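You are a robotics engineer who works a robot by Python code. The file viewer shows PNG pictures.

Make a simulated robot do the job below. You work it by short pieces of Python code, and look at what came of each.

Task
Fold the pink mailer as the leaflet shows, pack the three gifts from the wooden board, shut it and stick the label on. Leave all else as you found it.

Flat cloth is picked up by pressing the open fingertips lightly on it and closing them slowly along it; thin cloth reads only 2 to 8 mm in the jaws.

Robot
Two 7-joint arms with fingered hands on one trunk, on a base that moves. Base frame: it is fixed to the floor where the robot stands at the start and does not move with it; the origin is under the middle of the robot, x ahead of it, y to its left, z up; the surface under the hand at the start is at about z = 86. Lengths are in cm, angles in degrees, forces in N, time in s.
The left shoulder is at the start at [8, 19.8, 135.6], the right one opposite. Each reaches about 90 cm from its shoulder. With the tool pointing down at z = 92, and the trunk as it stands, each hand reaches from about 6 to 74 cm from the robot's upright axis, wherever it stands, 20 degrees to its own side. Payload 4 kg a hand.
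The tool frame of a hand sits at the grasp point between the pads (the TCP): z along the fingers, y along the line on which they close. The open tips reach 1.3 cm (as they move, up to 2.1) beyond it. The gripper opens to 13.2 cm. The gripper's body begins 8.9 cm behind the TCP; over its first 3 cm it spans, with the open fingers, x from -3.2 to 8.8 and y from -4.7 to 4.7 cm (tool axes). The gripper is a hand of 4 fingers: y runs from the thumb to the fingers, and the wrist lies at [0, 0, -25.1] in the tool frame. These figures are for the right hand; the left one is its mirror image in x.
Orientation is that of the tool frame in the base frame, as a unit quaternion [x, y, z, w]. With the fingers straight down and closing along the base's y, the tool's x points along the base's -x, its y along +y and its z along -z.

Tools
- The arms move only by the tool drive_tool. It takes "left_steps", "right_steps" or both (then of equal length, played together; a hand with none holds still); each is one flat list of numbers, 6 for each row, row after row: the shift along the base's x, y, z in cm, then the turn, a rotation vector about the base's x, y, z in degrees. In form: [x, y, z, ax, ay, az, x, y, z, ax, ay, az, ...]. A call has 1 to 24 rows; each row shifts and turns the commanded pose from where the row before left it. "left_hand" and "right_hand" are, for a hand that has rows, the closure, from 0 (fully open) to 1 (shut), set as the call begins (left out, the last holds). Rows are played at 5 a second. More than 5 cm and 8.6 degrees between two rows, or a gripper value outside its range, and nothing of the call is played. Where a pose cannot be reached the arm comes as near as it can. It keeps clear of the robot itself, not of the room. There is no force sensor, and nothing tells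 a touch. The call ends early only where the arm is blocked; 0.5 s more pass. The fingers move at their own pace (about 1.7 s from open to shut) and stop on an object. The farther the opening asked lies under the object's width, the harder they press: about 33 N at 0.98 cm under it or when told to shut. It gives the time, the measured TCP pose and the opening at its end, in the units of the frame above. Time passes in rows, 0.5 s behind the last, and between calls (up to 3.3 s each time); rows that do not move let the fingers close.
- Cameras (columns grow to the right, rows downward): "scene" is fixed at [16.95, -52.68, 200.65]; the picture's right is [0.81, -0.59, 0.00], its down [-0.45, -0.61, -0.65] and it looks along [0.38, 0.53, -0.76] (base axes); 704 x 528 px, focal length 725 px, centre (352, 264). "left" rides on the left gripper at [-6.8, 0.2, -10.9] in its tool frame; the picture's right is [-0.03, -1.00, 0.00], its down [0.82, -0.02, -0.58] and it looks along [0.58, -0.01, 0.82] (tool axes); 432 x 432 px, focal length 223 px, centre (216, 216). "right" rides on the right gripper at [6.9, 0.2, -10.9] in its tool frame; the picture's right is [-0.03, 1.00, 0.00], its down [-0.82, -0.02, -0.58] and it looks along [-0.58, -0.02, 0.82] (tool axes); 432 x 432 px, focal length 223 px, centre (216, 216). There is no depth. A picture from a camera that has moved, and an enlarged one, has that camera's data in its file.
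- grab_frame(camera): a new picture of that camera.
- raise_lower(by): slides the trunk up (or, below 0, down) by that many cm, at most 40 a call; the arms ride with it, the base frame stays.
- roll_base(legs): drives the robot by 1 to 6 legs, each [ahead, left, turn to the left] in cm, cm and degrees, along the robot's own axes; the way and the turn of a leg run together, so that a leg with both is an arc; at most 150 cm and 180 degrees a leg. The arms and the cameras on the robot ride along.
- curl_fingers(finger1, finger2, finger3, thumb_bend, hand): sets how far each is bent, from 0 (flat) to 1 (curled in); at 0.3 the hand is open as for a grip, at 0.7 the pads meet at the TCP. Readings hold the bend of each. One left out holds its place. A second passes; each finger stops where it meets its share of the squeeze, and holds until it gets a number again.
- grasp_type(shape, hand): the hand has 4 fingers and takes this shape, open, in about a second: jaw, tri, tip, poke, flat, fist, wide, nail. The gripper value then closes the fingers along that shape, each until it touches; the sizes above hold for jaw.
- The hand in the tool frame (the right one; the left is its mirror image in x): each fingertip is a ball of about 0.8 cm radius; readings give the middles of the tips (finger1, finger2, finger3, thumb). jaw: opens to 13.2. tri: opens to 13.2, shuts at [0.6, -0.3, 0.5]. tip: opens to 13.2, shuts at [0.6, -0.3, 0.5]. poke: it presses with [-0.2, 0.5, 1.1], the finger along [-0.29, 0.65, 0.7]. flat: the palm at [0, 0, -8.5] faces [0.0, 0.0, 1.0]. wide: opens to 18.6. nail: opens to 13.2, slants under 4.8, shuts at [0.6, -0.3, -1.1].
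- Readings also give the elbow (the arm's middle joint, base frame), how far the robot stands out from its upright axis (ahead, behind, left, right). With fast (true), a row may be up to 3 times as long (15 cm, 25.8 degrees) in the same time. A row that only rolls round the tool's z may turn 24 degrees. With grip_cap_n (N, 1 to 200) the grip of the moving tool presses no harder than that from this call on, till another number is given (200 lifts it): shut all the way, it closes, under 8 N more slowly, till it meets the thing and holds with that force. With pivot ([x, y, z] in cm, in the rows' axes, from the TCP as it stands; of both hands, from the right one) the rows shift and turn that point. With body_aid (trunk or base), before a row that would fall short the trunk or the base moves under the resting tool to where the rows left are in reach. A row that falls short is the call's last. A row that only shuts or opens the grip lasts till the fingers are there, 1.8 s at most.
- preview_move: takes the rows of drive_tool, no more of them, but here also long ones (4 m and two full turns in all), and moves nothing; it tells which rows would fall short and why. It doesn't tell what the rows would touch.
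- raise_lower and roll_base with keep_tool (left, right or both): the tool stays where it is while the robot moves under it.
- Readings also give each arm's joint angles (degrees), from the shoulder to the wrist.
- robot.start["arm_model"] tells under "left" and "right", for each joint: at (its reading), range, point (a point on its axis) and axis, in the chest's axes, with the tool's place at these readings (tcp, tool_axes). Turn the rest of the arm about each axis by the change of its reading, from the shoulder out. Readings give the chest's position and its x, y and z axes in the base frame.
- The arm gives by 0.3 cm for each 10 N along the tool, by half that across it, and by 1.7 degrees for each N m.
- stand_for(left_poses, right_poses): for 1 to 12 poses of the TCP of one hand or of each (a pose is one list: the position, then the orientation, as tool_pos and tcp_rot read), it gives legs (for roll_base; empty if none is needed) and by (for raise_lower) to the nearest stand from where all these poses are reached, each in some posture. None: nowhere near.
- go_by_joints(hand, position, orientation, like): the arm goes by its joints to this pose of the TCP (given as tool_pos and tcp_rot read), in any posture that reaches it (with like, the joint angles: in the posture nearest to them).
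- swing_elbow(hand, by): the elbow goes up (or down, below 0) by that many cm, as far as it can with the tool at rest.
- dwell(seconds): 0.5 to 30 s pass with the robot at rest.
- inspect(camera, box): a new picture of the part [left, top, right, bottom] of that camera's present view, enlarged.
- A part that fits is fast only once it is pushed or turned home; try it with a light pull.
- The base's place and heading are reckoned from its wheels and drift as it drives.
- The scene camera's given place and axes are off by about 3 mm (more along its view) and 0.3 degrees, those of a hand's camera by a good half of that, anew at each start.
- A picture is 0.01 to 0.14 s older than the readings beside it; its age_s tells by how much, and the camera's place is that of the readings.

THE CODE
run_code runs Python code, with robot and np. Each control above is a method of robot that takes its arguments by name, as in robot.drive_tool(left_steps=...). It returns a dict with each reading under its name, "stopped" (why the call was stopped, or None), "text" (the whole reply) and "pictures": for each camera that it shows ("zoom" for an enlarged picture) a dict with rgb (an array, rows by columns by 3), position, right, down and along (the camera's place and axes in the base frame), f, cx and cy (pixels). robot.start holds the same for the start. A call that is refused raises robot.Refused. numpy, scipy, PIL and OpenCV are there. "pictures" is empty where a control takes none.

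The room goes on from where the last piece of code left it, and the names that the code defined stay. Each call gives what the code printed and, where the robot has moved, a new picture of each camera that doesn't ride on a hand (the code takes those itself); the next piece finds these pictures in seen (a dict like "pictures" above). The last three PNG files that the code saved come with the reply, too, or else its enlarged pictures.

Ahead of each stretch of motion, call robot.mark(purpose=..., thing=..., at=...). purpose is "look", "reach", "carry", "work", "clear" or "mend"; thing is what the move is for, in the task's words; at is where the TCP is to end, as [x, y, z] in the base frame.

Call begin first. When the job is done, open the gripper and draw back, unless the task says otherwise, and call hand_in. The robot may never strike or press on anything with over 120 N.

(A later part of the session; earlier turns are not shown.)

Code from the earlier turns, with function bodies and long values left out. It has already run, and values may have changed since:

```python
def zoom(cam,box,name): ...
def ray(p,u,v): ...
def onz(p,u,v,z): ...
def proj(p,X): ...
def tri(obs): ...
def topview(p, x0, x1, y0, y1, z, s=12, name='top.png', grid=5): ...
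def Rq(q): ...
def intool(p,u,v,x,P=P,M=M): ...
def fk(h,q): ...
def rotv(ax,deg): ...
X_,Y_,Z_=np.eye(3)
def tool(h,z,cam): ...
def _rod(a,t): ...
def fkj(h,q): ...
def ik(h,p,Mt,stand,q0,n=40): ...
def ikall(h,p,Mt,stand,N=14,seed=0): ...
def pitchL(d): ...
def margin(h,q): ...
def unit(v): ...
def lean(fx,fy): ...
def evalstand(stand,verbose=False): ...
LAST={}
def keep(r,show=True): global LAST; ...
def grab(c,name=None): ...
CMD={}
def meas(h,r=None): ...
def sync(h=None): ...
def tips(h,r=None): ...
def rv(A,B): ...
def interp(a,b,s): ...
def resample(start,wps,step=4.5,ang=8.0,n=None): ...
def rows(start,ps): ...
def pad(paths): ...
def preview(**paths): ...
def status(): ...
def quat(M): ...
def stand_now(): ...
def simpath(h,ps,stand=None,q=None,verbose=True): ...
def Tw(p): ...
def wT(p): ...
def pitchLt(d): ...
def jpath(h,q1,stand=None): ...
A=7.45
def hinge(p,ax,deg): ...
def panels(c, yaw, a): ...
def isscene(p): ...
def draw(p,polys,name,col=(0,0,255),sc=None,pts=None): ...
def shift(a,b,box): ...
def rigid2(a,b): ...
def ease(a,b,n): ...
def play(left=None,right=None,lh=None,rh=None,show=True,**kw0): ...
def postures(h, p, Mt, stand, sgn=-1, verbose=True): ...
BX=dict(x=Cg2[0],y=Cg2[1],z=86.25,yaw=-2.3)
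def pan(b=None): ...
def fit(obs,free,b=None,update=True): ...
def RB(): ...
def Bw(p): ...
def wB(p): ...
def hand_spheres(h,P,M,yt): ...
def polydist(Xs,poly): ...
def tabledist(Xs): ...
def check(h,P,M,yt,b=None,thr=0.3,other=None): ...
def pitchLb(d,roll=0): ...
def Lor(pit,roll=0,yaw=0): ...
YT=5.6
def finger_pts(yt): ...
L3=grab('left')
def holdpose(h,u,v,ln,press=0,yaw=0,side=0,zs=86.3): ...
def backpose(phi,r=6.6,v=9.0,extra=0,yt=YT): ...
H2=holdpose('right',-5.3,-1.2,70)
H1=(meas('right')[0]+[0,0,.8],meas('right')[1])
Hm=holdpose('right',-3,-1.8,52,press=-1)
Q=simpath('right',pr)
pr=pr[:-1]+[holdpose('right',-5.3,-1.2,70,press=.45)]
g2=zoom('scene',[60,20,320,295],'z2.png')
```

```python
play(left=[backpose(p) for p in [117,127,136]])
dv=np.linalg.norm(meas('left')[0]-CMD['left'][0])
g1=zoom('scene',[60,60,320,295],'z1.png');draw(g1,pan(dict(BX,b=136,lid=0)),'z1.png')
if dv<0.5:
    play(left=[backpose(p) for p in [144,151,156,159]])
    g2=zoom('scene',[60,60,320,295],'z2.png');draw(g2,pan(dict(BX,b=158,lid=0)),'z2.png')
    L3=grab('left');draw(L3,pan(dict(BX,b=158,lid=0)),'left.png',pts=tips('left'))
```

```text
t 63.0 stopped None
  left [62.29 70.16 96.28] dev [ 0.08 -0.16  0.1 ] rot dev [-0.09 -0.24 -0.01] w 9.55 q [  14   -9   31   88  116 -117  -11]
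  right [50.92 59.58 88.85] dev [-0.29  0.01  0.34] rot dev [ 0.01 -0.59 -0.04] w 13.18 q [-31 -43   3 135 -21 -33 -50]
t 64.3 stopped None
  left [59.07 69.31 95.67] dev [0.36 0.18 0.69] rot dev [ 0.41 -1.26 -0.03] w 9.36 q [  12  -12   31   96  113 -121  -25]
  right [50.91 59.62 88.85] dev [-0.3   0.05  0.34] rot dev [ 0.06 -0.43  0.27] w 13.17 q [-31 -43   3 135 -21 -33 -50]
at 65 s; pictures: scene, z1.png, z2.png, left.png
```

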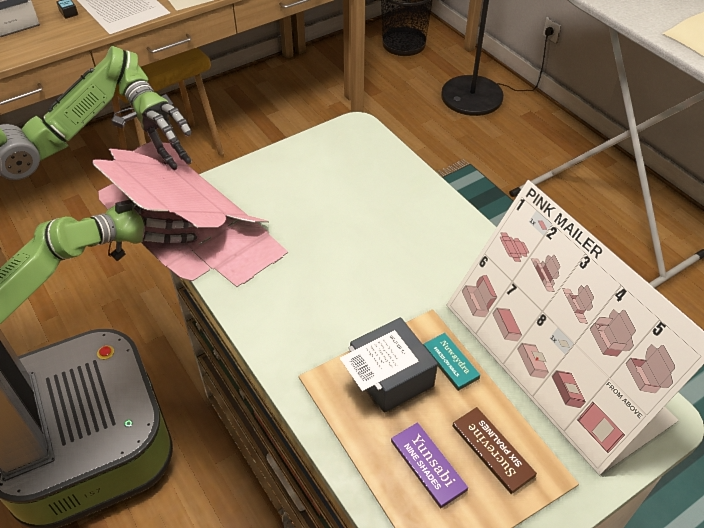

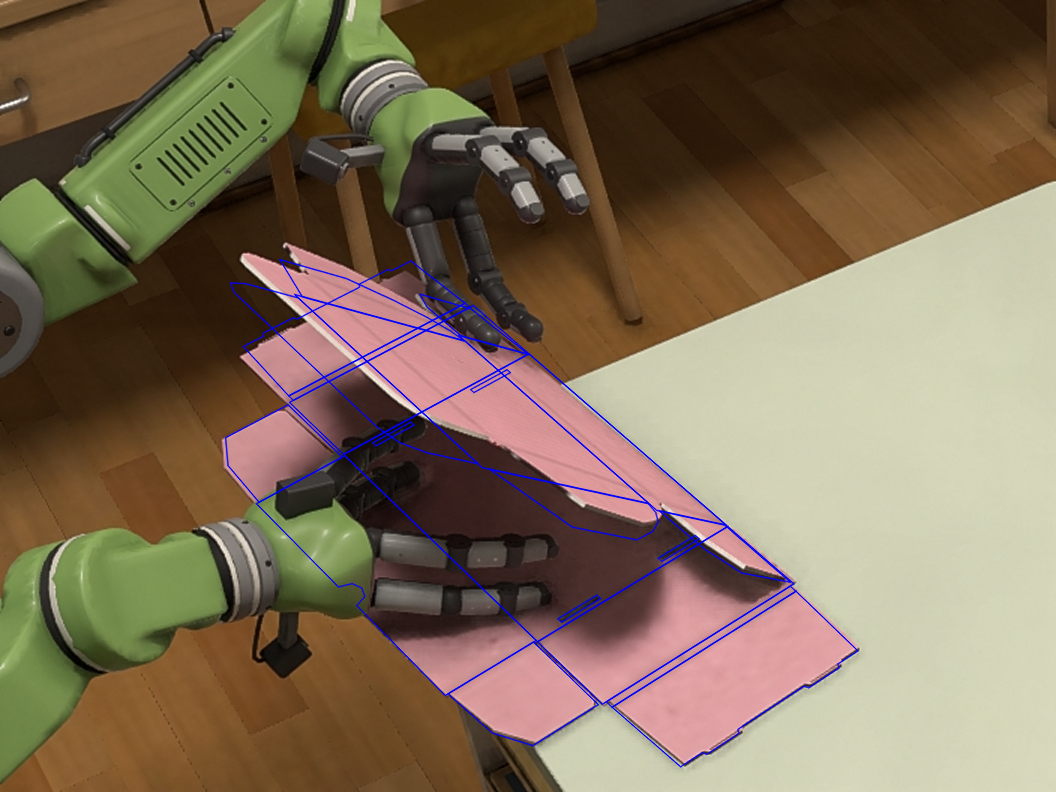

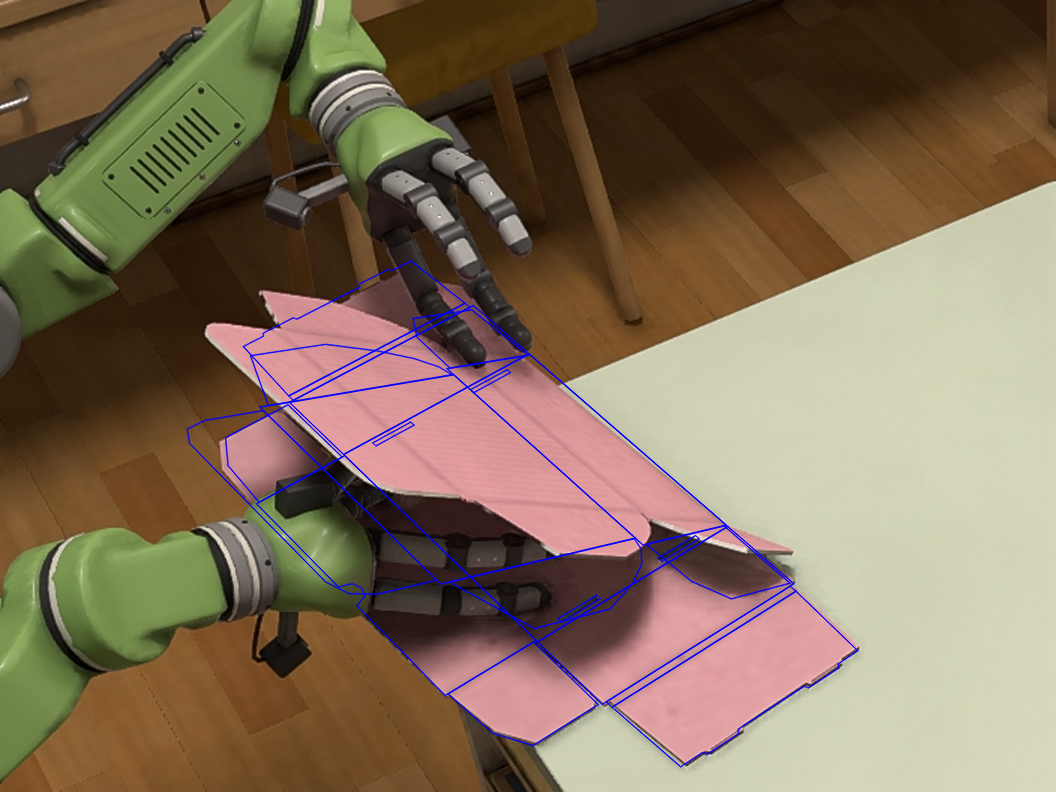

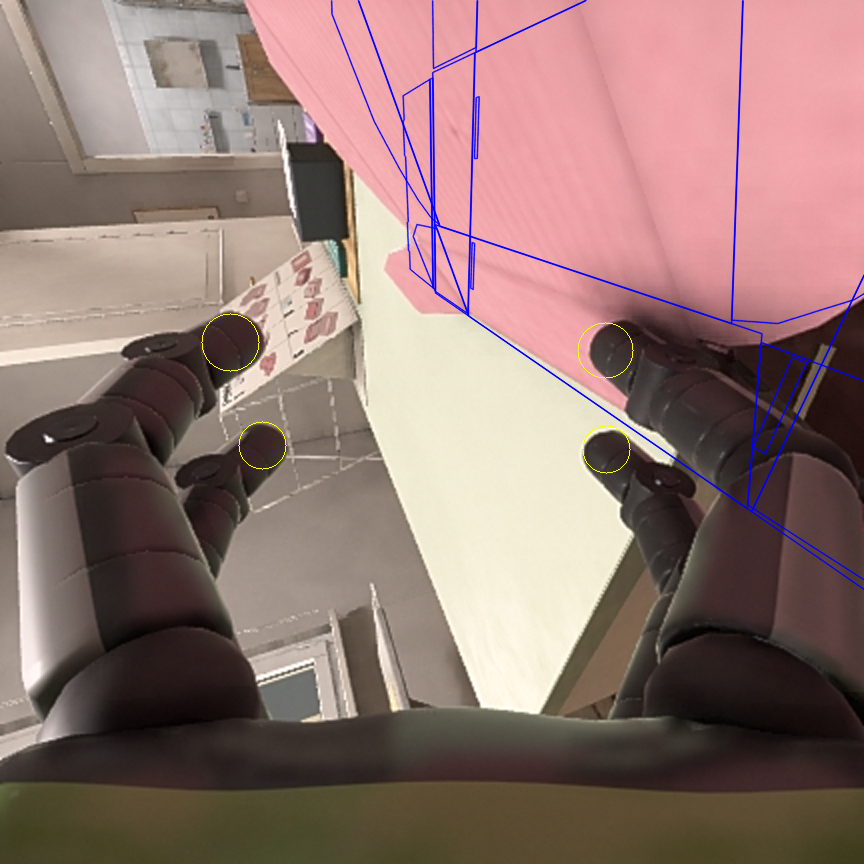

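```python
b_=dict(BX,b=140,lid=0,ebR=-20)
b_=fit([(g2,'dR',5,558,555),(g2,'lid',1,469,500),(g2,'dL',5,263,293),(g2,'b',1,652,521),(g2,'ebR',4,793,551)],['b','lid','ebR'],b=b_,update=False)
r=keep(robot.dwell(seconds=3),False);status()
robot.mark(purpose='clear',thing='back wall of the pink mailer',at=[float(x) for x in backpose(70)[0]])
play(left=[backpose(p) for p in [150,138,126,114,102,90,79,70]])
g2=zoom('scene',[60,20,320,295],'z2.png');draw(g2,pan(dict(BX,b=75,lid=-2)),'z2.png')
L3=grab('left');draw(L3,pan(dict(BX,b=75,lid=-2)),'left.png',pts=tips('left'))
```

```text
{'b': 143.88, 'lid': -2.25, 'ebR': -17.4} res [-0.6  2.4 -3.3  1.7  4.4 -5.3 -1.5  1.9  7.   1.4]
t 67.8 stopped None
  left [58.94 69.08 96.05] dev [ 0.23 -0.05  1.07] rot dev [-0.58 -1.19 -0.1 ] w 9.67 q [  12  -12   31   96  114 -120  -25]
  right [50.89 59.55 88.87] dev [-0.32 -0.02  0.36] rot dev [-0.09 -0.44 -0.11] w 13.16 q [-31 -43   3 135 -22 -34 -49]
Traceback (most recent call last):
  File "code52", line 6, in <module>
    play(left=[backpose(p) for p in [150,138,126,114,102,90,79,70]])
    ~~~~^^^^^^^^^^^^^^^^^^^^^^^^^^^^^^^^^^^^^^^^^^^^^^^^^^^^^^^^^^^^
  File "code33", line 14, in play
    r=keep(robot.drive_tool(**kw),False)
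           ~~~~~~~~~~~~~~~~^^^^^^
Refused: row 2 steps farther than a row can; nothing moved
at 68 s; pictures: scene
```

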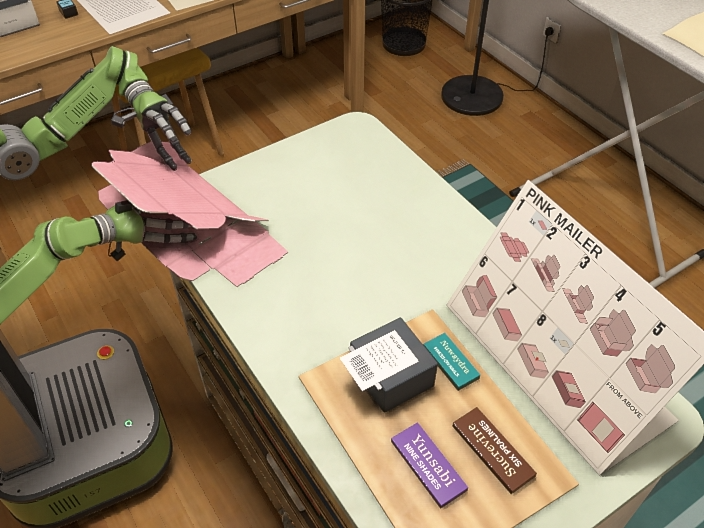

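```python
play(left=resample(CMD['left'],[backpose(p) for p in [150,138,126,114,102,90,79,70]],step=2.5,ang=8.2))
g2=zoom('scene',[60,20,320,295],'z2.png');draw(g2,pan(dict(BX,b=75,lid=-2)),'z2.png')
L3=grab('left');draw(L3,pan(dict(BX,b=75,lid=-2)),'left.png',pts=tips('left'))
```

```text
t 69.9 stopped None
  left [71.56 72.34 93.39] dev [ 0.11 -0.07 -0.03] rot dev [-0.41 -0.06 -0.28] w 9.76 q [  17   10   24   60  122 -112   10]
  right [50.96 59.55 88.86] dev [-0.25 -0.02  0.35] rot dev [-0.02 -0.44 -0.2 ] w 13.16 q [-31 -43   3 135 -22 -34 -49]
at 70 s; pictures: scene, z2.png, left.png
```

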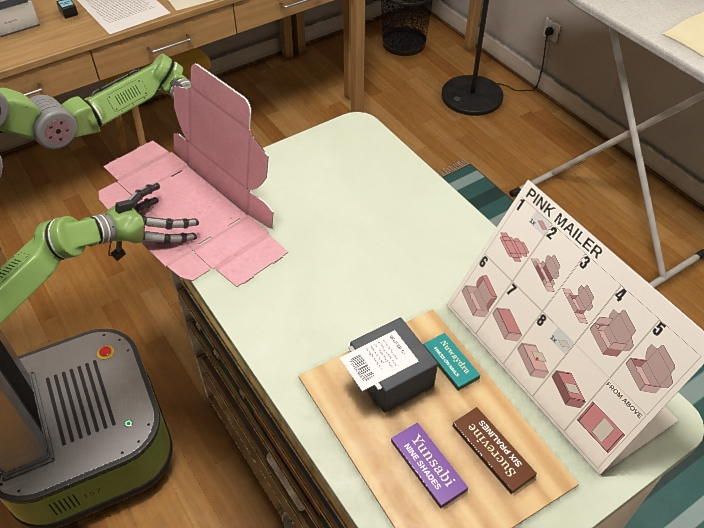

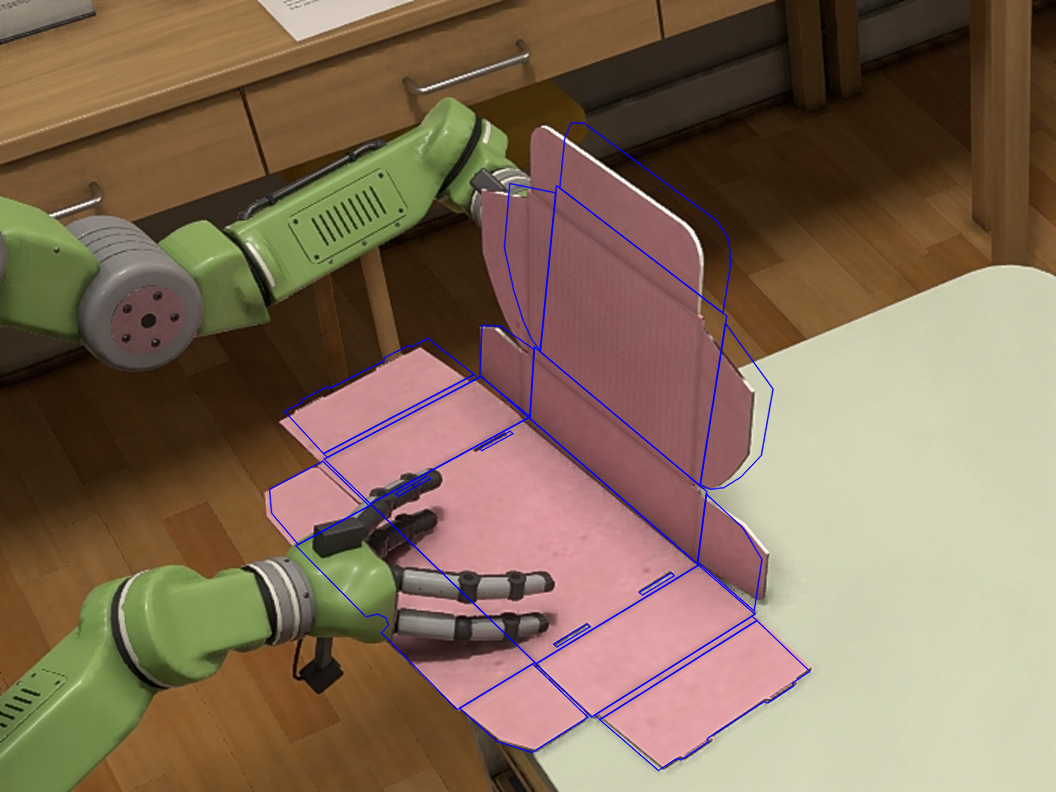

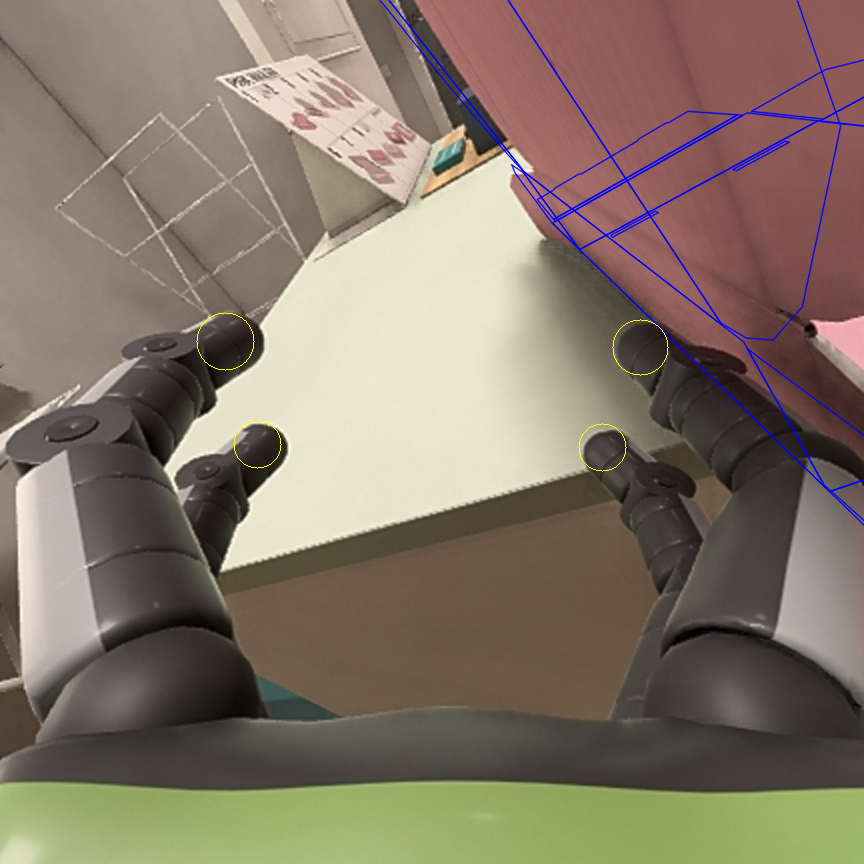

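```python
BX.update(b=81,lid=-1,ebR=-10,ebL=0,oL=0)
fit([(g2,'iR',11,661,767),(g2,'iR',2,811,668),(g2,'dR',5,752,390),(g2,'lid',1,706,317),(g2,'dL',5,483,193),(g2,'b',1,699,489),(g2,'ebR',4,765,599),(g2,'ebR',3,768,555),(g2,'efR',4,588,715),(g2,'efL',3,265,493),(g2,'iL',2,421,348),(g2,'iL',11,279,421),(g2,'ebL',3,484,327)],['x','y','yaw','b','lid','ebR','oL','ebL'])
draw(g2,pan(),'z2.png')
```

```text
{'x': 55.98, 'y': 61.47, 'yaw': 7.62, 'b': 79.67, 'lid': -1.84, 'ebR': -9.57, 'oL': -2.86, 'ebL': -8.25} res [ 0.8  1.  -0.4 -0.8  1.9  1.1 -2.5  2.1  1.2 -4.9 -0.6  2.2 -0.6  2.5  0.  -3.4  1.8  1.2 -1.1  0.4 -0.3 -0.9  0.2  0.9 -0.7 -3. ]
at 70 s; pictures: z2.png
```

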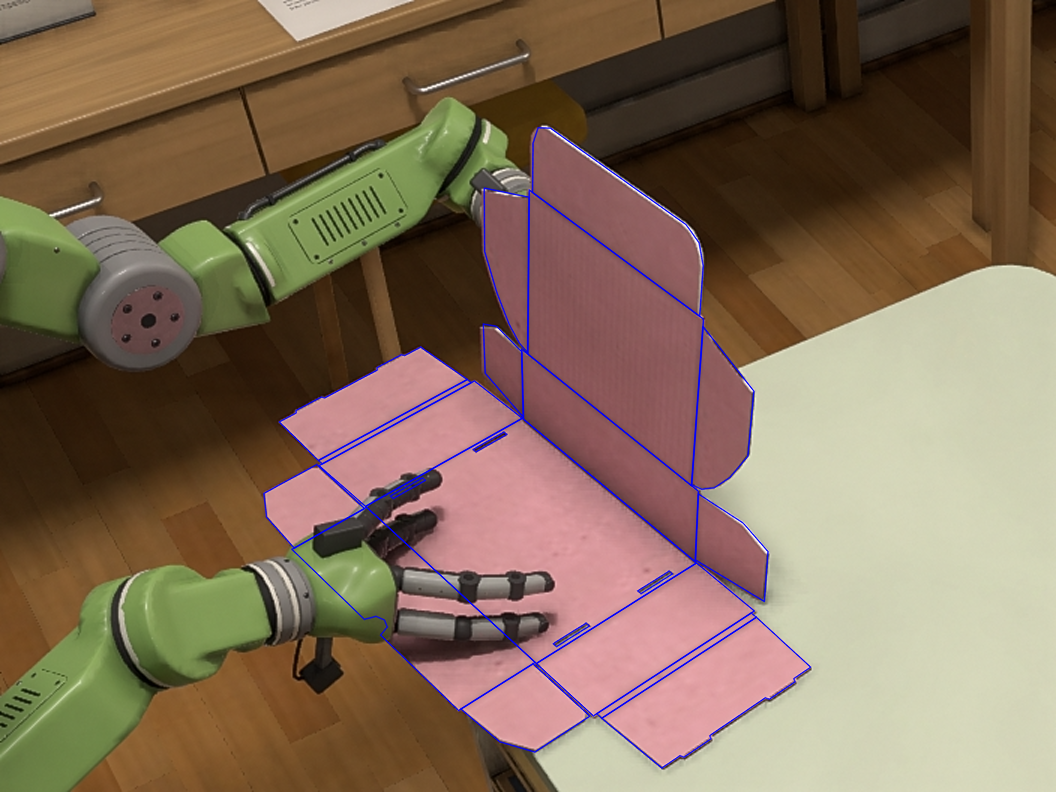

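```python
def frontpose(phi,r=5.2,v=8.5,extra=0,yt=YT):
    ph=np.radians(phi);d=1.0+extra
    tip=Bw([-A-r*np.cos(ph)-d*np.sin(ph),v,r*np.sin(ph)-d*np.cos(ph)])
    M=rotv(RB()@X_,np.interp(phi,[80,145],[0,18]))@Lor(np.interp(phi,[0,90,160],[6,6,0]),-np.interp(phi,[0,56,130,180],[4,-15,-65,-110]),np.interp(phi,[0,30,100],[-13,-13,2]))
    return tip-M@np.array([-1.8,yt,.5]),M
def armcaps(h,q,stand=None):
    stand=stand or stand_now();Rc=rotv(Z_,stand[2]);ps=fkj(h,q)[3]@Rc.T+[stand[0]+.1,stand[1],stand[3]]
    pts=[ps[3]+(ps[5]-ps[3])*s for s in np.linspace(0,1,9)]
    return np.array(pts)
def armclear(hP,qL,qR):
    _,X1,r1=hand_spheres(*hP);q=qR if hP[0]=='left' else qL
    X2=armcaps('right' if hP[0]=='left' else 'left',q)
    return (np.linalg.norm(X1[:,None]-X2[None],axis=2)-r1[:,None]-5.5).min()
H3=holdpose('right',0.4,-2.5,10)
H3u=holdpose('right',0.4,-2.5,10,press=-1)
P,M=CMD['right']
pr=[(P+[0,0,1.2],M)]+resample((P+[0,0,1.2],M),[holdpose('right',-2,-2,48,press=-1.5),H3u],step=2,ang=8)+[holdpose('right',0.4,-2.5,10,press=p) for p in (0,.5,.9)]
for P_,M_ in pr[:-3]:
    c=check('right',P_,M_,6.6,thr=.5)
    if c:print(c)
QR=simpath('right',pr);qRh=QR[-1]
q=[10,-30,10,110,120,-130,40]
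for phi in [0,20,50,70,90,110,130,145]:
    P,M=frontpose(phi)
    b=dict(BX,f=phi);q,e,_=ik('left',P,M,stand_now(),q)
    print(phi,'ik %.1f'%e,np.round(q).astype(int),'arm %.1f'%armclear(('left',P,M,YT),q,qRh),check('left',P,M,YT,b,thr=.3,other=('right',*H3,6.6)),'|R:',check('right',*H3,6.6,b,thr=-.1))
F0=frontpose(0,extra=1.6)
Mu=Lor(6,0,-10)
P,M=CMD['left']
wps=[(P+RB()@[2,8,-1],interp((P,M),(P,Mu),.3)[1]),(Bw([18,19.5,-1]),interp((P,M),(P,Mu),.7)[1]),(Bw([13,20,-6]),Mu),(Bw([-9,20,-6]),Mu),(Bw([-17.5,17,-5.8]),F0[1]),F0]
pl=resample(CMD['left'],wps,step=4,ang=8)
for i,(P_,M_) in enumerate(pl):
    c=check('left',P_,M_,YT,thr=.6)
    if c:print(i,c)
Q=simpath('left',pl);print(np.round(Q[::2]).astype(int),len(pl),len(pr));preview(left=pl,right=pr)
```

```text
right max err 0.00 at 8 qmin [ -30  -45    7   68  -17 -144  -65] qmax [-18 -19  71 135  57 -35 -32] end [ -18  -22   71   68   50 -135  -39] elbow minz 95
0 ik 0.0 [  18  -33    5  107  127 -128   30] arm 17.2 fc+_shaft/f -0.4, fc+_tip/f 0.1, fc+_shaft/efL -0.9, body/efL -0.4 |R: 
20 ik 0.0 [  18  -35    7  111  129 -130   42] arm 14.9 fc+_shaft/f -0.7, fc+_tip/f 0.1, fc+_shaft/efL -1.1, body/efL -0.3 |R: 
50 ik 0.0 [  18  -38   10  118  128 -125   55] arm 11.6 fc+_shaft/f -1.0, fc+_tip/f 0.1, fc+_shaft/efL -1.0 |R: 
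70 ik 0.0 [  17  -40   11  121  126 -120   67] arm 9.3 fc+_shaft/f -1.0, fc+_tip/f 0.1, fc+_shaft/efL -1.0 |R: 
90 ik 0.0 [  15  -40   14  124  120 -114   84] arm 7.3 fc+_shaft/f -0.8, fc+_tip/f 0.1, fc+_shaft/efL -1.0 |R: 
110 ik 0.0 [  13  -39   18  125  114 -109  102] arm 6.1 fc+_shaft/f -0.6, fc+_tip/f 0.1, fc+_shaft/efL -0.5 |R: 
130 ik 0.0 [  10  -36   22  123  108 -108  120] arm 5.7 fc+_shaft/f -0.3, fc+_tip/f 0.1, fc+_shaft/efL -0.3 |R: 
145 ik 0.0 [   8  -35   27  120  104 -107  137] arm 5.8 fc+_shaft/f -0.1, fc+_tip/f 0.1, fc+_shaft/efL -0.1 |R: 
15 body/efL 0.5
left max err 0.00 at 11 qmin [  18  -62   10   27  122 -158   12] qmax [  41   29   80   61  137 -120   38] end [  18  -61   63   61  122 -124   12] elbow minz 96
[[  21   13   24   56  125 -120   16]
 [  27   22   19   42  130 -131   23]
 [  29   29   11   29  127 -135   21]
 [  31   12   22   34  130 -141   30]
 [  34  -11   41   42  135 -148   37]
 [  38  -32   59   41  137 -155   38]
 [  41  -52   76   35  133 -156   28]
 [  31  -62   72   50  126 -142   17]] 16 12
left hand would fall short: row 13, 14 (row 13: the arm would meet the robot's body; short by 3.7 cm and 2.0 degrees; the last pose is in reach with the trunk moved by 10.0 cm; with body_aid the robot looks for a place from which the rows are in reach)
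left fingertips at the last pose, as now bent (base frame): [[42.5, 68.3, 83.6], [42.7, 68.6, 80.0], [31.6, 69.7, 79.2], [31.2, 69.3, 82.8]]
right fingertips at the last pose, as now bent (base frame): [[55.7, 66.5, 86.1], [59.2, 66.9, 86.8], [61.1, 52.3, 86.8], [57.6, 51.8, 86.1]]
at 70 s; pictures: scene
```

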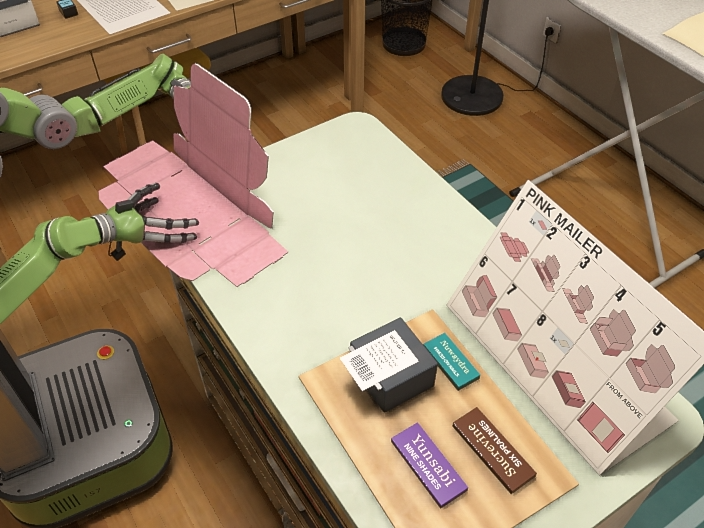

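```python
robot.mark(purpose='reach',thing='front wall of the pink mailer',at=[float(x) for x in F0[0]])
pl=resample(CMD['left'],wps[:3],step=3,ang=8)
pr_=pr[:-3]
print(len(pl),len(pr_))
play(left=pl,right=pr_,rh=0.13)
r=keep(robot.roll_base(legs=[[-10,0,0]],keep_tool='right'));sync()
print(LAST['robot x, y, heading'],wB(CMD['left'][0]),wB(tips('right')))
R3=grab('right');draw(R3,pan(),'right.png',pts=tips('right'))
L3=grab('left');draw(L3,pan(),'left.png',pts=tips('left'))
```

```text
8 9
t 72.3 stopped None
  left [66.33 83.11 80.24] dev [ 0.11  0.1  -0.01] rot dev [-0.04 -0.1  -0.03] w 9.57 q [  30   28    6   31  127 -138   24]
  right [58.15 59.26 88.87] dev [-0.23 -0.   -0.03] rot dev [-0.08 -0.12 -0.03] w 11.42 q [ -19  -14   57   81   63 -151  -26]
t 75.0 stopped: None
  left [56.87, 84.91, 80.15] [0.536, 0.514, -0.482, 0.464] w 9.57 q [30.5, 28.2, 6.4, 30.6, 126.7, -138.0, 23.7]
  right [58.44, 59.35, 88.66] [-0.066, 0.994, 0.005, 0.087] w 11.42 q [-15.0, 10.3, 42.7, 66.4, 54.8, -140.5, -37.9]
[2.56, 75.32, -10.0] [ 3.98 23.12 -6.1 ] [[ 0.47  4.09  1.54]
 [ 3.95  4.13  2.22]
 [ 3.97 -8.91  2.27]
 [ 0.5  -8.87  1.7 ]]
at 75 s; pictures: scene, right.png, left.png
```

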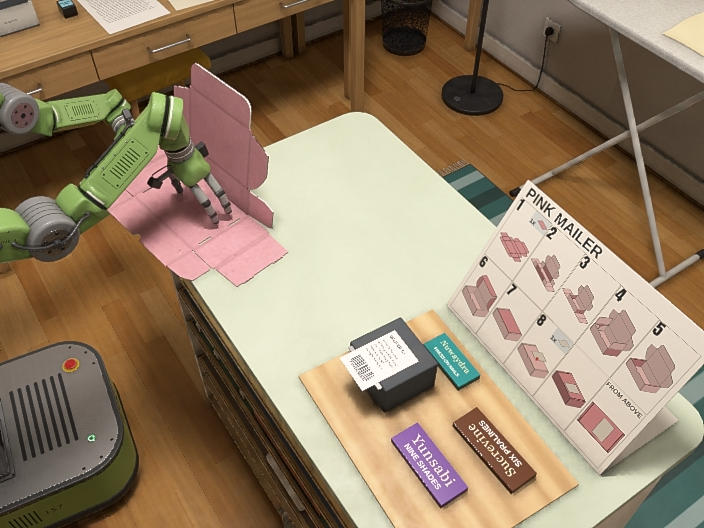

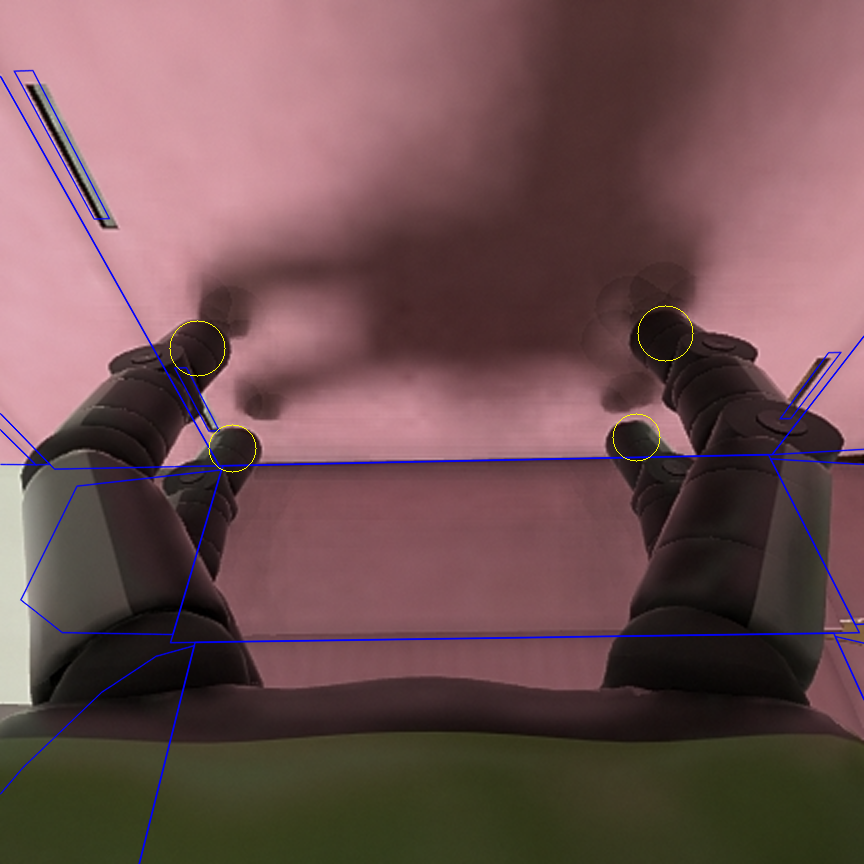

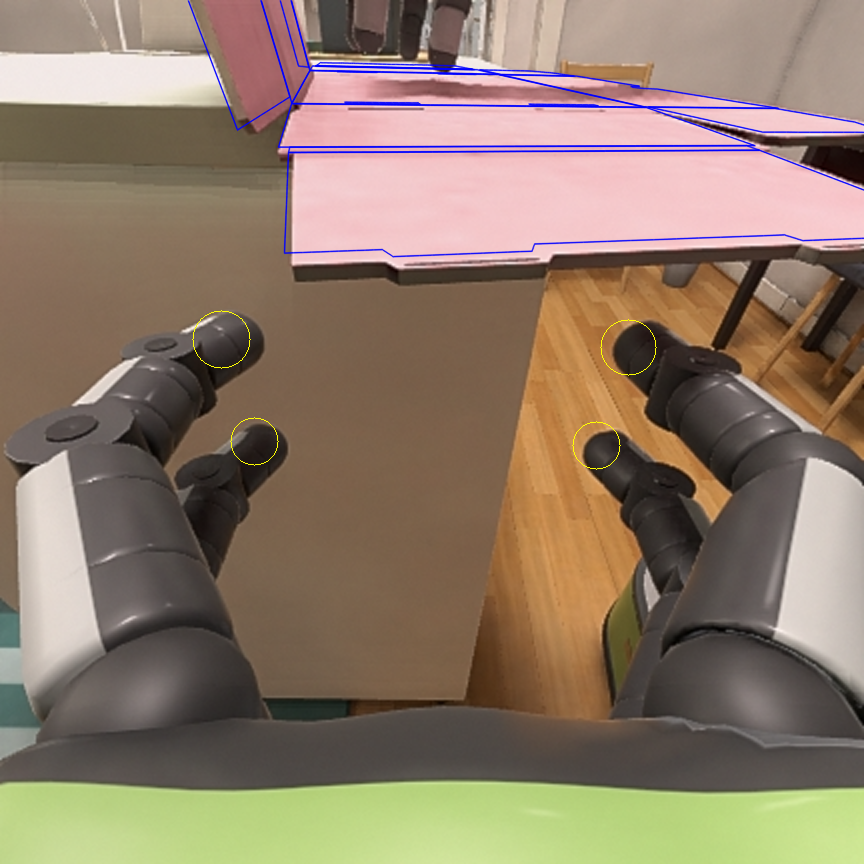

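```python
F0=frontpose(0,extra=2.2)
pl=resample(CMD['left'],[(Bw([-9,21,-6.3]),Mu),(Bw([-17.5,17,-6.2]),F0[1]),F0],step=4,ang=8)
for i,(P_,M_) in enumerate(pl):
    c=check('left',P_,M_,YT,thr=.6)
    if c:print(i,c)
pr=[holdpose('right',0.4,-2.5,10,press=p) for p in (-.2,.3,.7,.9)]
preview(left=pl+[frontpose(p) for p in range(0,150,9)][:24-len(pl)])
play(left=pl,right=pr)
print(wB(tips('right')),LAST['right_fingertips'])
robot.mark(purpose='work',thing='front wall of the pink mailer',at=[float(x) for x in frontpose(140)[0]])
play(left=[frontpose(0,extra=1.0)]+[frontpose(p) for p in [2,13,24,35,46]])
print(wB(tips('right')))
g2=zoom('scene',[60,60,320,295],'z2.png');draw(g2,pan(dict(BX,f=50)),'z2.png')
L3=grab('left');draw(L3,pan(dict(BX,f=50)),'left.png',pts=tips('left'))
```

```text
every row is in reach
left fingertips at the last pose, as now bent (base frame): [[50.3, 69.3, 90.7], [46.9, 69.2, 89.6], [43.3, 65.8, 99.6], [46.7, 65.9, 100.9]]
t 77.1 stopped None
  left [36.65 69.26 81.09] dev [-0.29 -0.15  0.16] rot dev [ 0.27 -0.2  -0.22] w 9.57 q [  12  -27   28   77  122 -117   22]
  right [58.27 59.3  87.92] dev [-0.11  0.04  0.92] rot dev [ 0.04 -0.   -0.13] w 11.46 q [ -15   11   41   66   53 -138  -40]
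[[ 0.31  4.22  0.85]
 [ 3.78  4.1   1.49]
 [ 3.79 -8.94  1.52]
 [ 0.33 -9.02  0.8 ]] [[1.8, 6.67, 0.52], [-1.73, 6.55, 0.49], [-1.77, -6.49, 0.46], [1.76, -6.57, 0.57]]
t 78.8 stopped None
  left [37.11 69.33 88.88] dev [-0.26  0.12  0.16] rot dev [-0.28  0.79  0.22] w 9.55 q [  12  -36   38   87  123 -116   50]
  right [58.38 59.36 88.11] dev [-0.    0.1   1.11] rot dev [ 0.31 -0.1  -0.57] w 11.54 q [ -15   11   41   66   53 -138  -39]
[[ 0.49  4.24  1.03]
 [ 3.95  4.13  1.72]
 [ 3.85 -8.91  1.69]
 [ 0.22 -8.93  1.  ]]
at 79 s; pictures: scene, z2.png, left.png
```

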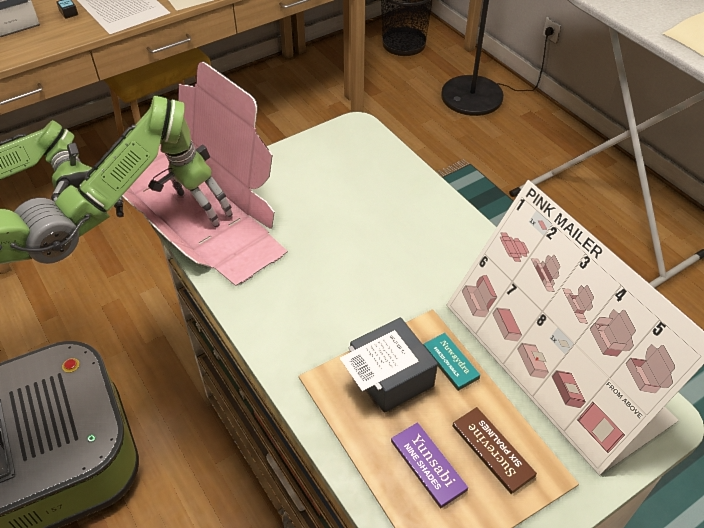

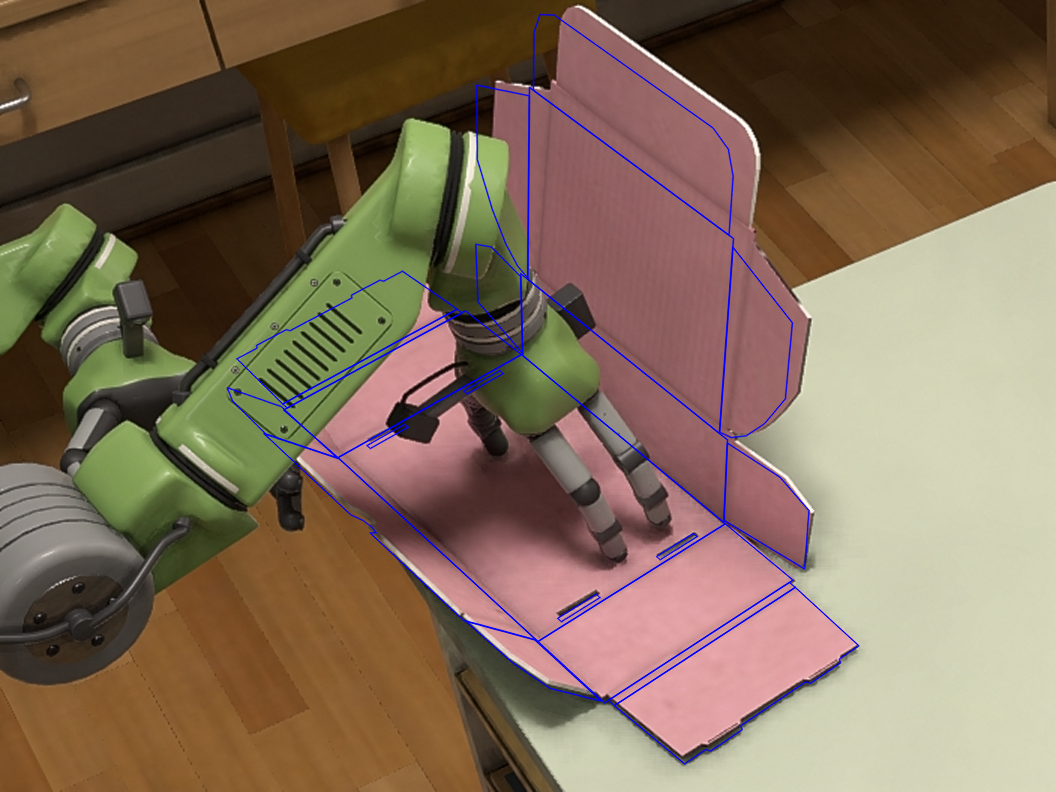

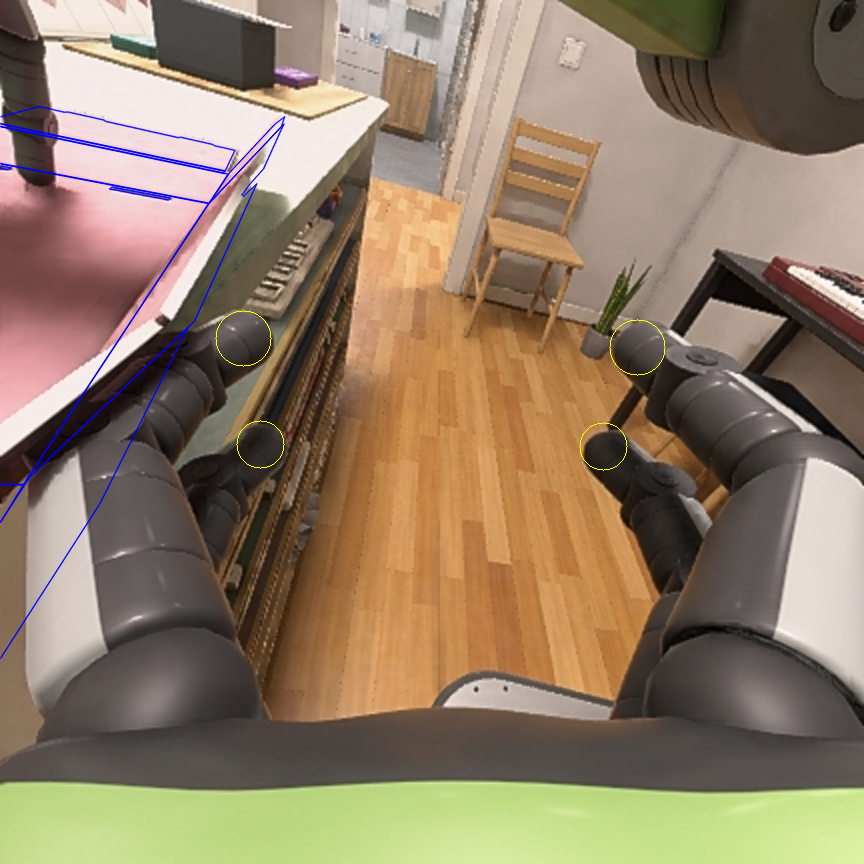

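```python
play(left=resample(CMD['left'],[frontpose(p) for p in [56,70,85,100,112,122]],step=1.6,ang=8))
g1=zoom('scene',[60,60,320,295],'z1.png');draw(g1,pan(dict(BX,f=125)),'z1.png')
dv=meas('left')[0]-CMD['left'][0]
if np.linalg.norm(dv-[-.25,0,.15])<.45:
    play(left=[frontpose(p) for p in [128,134,138]])
    g2=zoom('scene',[60,60,320,295],'z2.png');draw(g2,pan(dict(BX,f=138)),'z2.png')
L3=grab('left');draw(L3,pan(dict(BX,f=138)),'left.png',pts=tips('left'))
print(LAST['left_fingertips'])
```

```text
t 80.9 stopped None
  left [44.81 68.16 95.57] dev [-0.26 -0.07  0.44] rot dev [-0.21 -0.16 -0.22] w 9.44 q [   8  -37   52   90  107 -103  109]
  right [58.58 59.52 88.01] dev [0.2  0.26 1.01] rot dev [ 0.06 -0.34 -0.13] w 11.48 q [ -15   10   42   65   52 -138  -40]
t 82.1 stopped None
  left [47.27 68.02 95.66] dev [-0.09  0.04  0.47] rot dev [-0.18  0.   -0.17] w 9.57 q [   7  -34   55   86  103 -102  124]
  right [58.59 59.55 88.03] dev [0.21 0.29 1.03] rot dev [-0.06 -0.35 -0.14] w 11.51 q [ -15   10   42   65   52 -138  -40]
[[-1.71, 5.56, 0.55], [1.8, 5.58, 0.52], [1.73, -5.57, 0.6], [-1.81, -5.6, 0.49]]
at 82 s; pictures: scene, z1.png, z2.png, left.png
```

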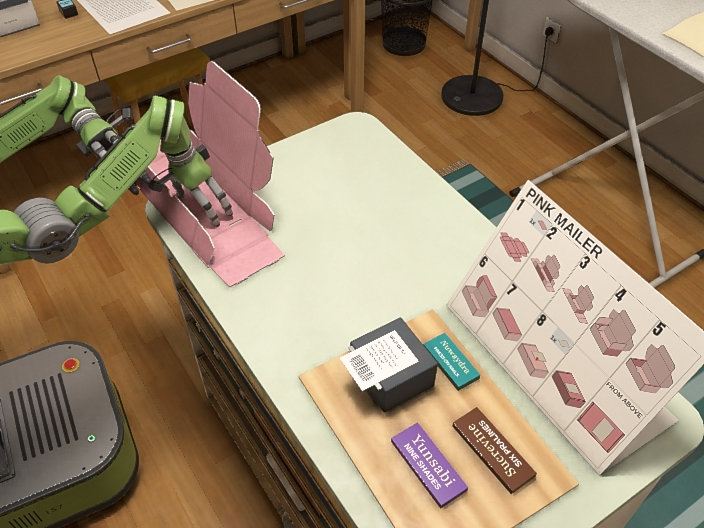

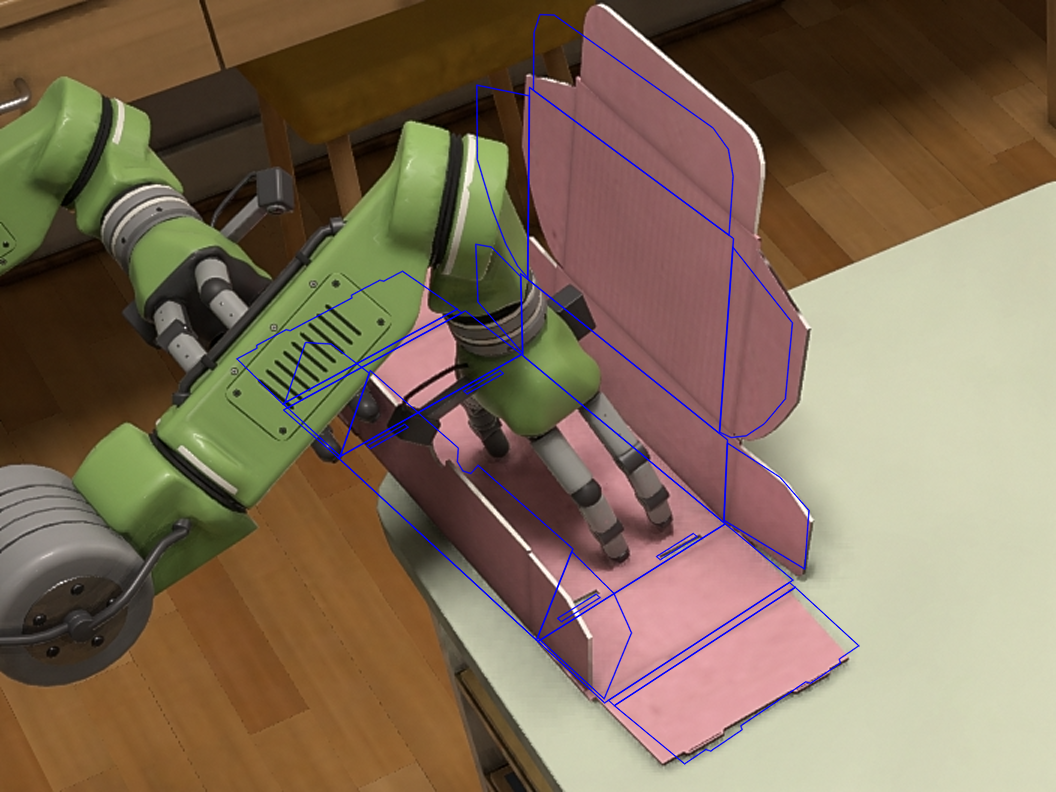

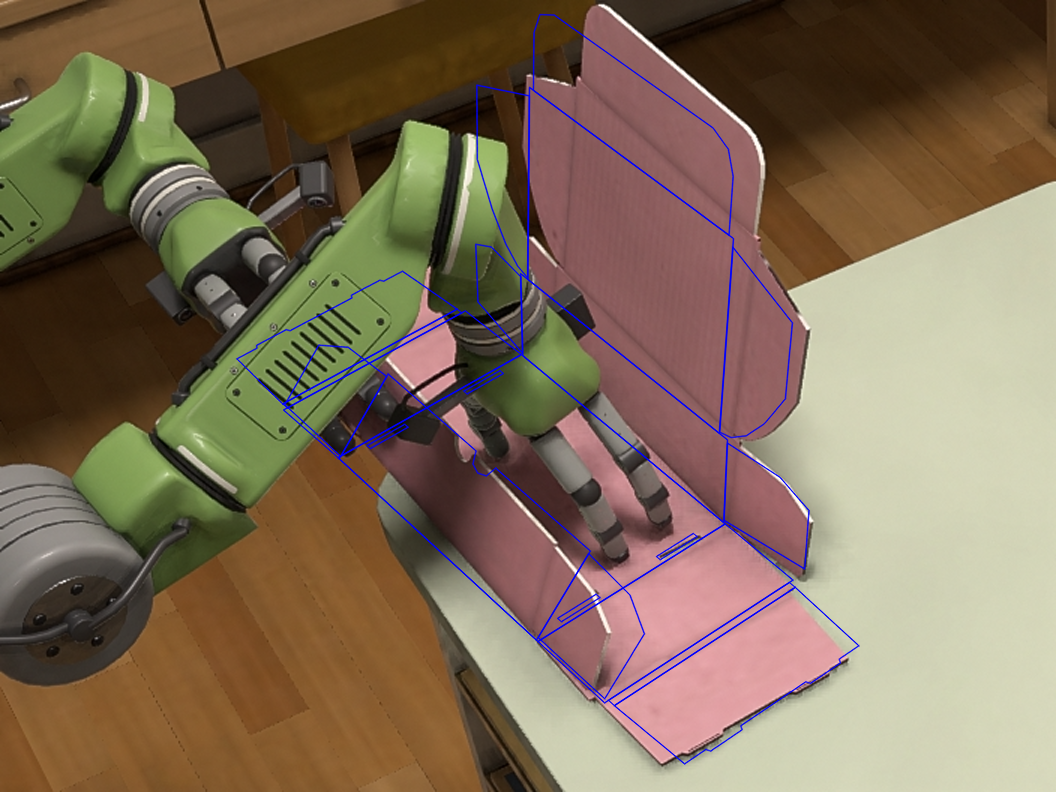

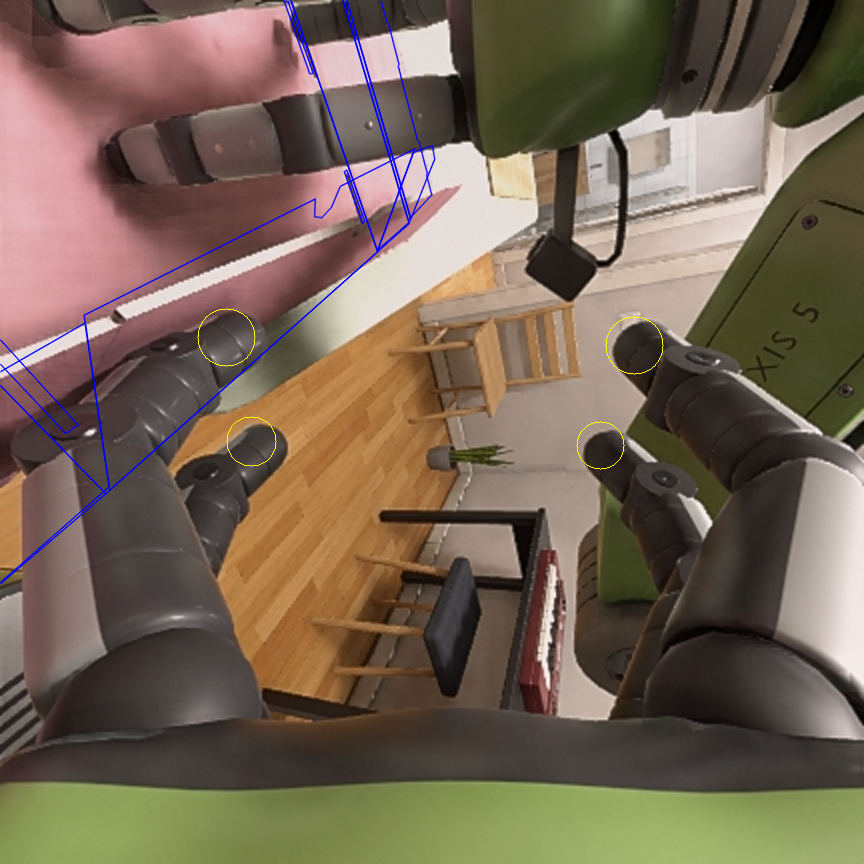

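```python
BX.update(f=115,yaw=2,efR=0)
fit([(g2,'iR',11,664,763),(g2,'iR',2,848,658),(g2,'dR',5,809,330),(g2,'lid',1,759,238),(g2,'dL',5,527,76),(g2,'lid',2,578,77),(g2,'b',1,737,443),(g2,'ebR',4,806,573),(g2,'ebR',3,812,520),(g2,'f',1,558,546),(g2,'f',7,388,360),(g2,'efR',3,609,633),(L3,'f',7,121,318)],['x','y','yaw','b','lid','ebR','f','efR'])
draw(g2,pan(),'z2.png');draw(L3,pan(),'left.png',pts=tips('left'))
print(wB(tips('left')),wB(tips('right')))
for phi in [120,130,140,146]:
    P,M=frontpose(phi,v=9);b=dict(BX,f=phi)
    print(phi,P-CMD['left'][0],rv(CMD['left'][1],M),check('left',P,M,YT,b,thr=.3,other=('right',*meas('right'),6.6)),'|R:',check('right',*meas('right'),6.6,b,thr=.3))
```

```text
{'x': 56.86, 'y': 61.64, 'yaw': 3.23, 'b': 78.09, 'lid': -4.71, 'ebR': -11.23, 'f': 117.64, 'efR': -1.75} res [ 0.2  4.1  1.7  0.2  1.4 -2.3  1.7  1.9 -1.5 -1.3 -1.6  2.2 -1.3  0.6  0.2  3.6  0.9 -1.8  0.6 -0.1 -8.8 -4.4  0.1  0.8 -0.8 -1.8]
[[ -5.96   7.99   4.68]
 [ -9.31   8.07   3.64]
 [-12.41   4.73  13.82]
 [ -9.04   4.78  14.92]] [[-0.5   4.3   0.93]
 [ 2.91  4.48  1.6 ]
 [ 3.91 -8.52  1.66]
 [ 0.32 -8.9   0.89]]
120 [-1.16  1.78 -0.09] [ -2.56 -13.52  -9.  ] fc+_shaft/f -0.4, fc+_tip/f 0.1, fc+_shaft/efL -0.5 |R: fc+_tip/base 0.1, fc-_tip/base 0.1, fc+_tip/table 0.3, fc-_tip/table 0.3
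130 [ 0.17  1.54 -0.01] [-1.06 -6.91 -6.86] fc+_shaft/f -0.3, fc+_tip/f 0.1, fc+_shaft/efL -0.3 |R: fc+_tip/base 0.1, fc-_tip/base 0.1, fc+_tip/table 0.3, fc-_tip/table 0.3
140 [ 1.67  1.25 -0.02] [ 0.28  1.71 -3.73] fc+_shaft/f -0.1, fc+_tip/f 0.1, fc+_shaft/efL -0.2 |R: fc+_tip/base 0.1, fc-_tip/base 0.1, fc+_shaft/f 0.1, fc+_tip/table 0.3, fc-_tip/table 0.3
146 [ 2.57  1.1  -0.15] [ 0.88  6.79 -1.64] fc+_shaft/f -0.0, fc+_tip/f 0.1, fc+_shaft/efL -0.1 |R: fc+_tip/base 0.1, fc-_tip/base 0.1, fc+_shaft/f -0.1, fc+_tip/table 0.3, fc-_tip/table 0.3
at 82 s; pictures: z2.png, left.png
```

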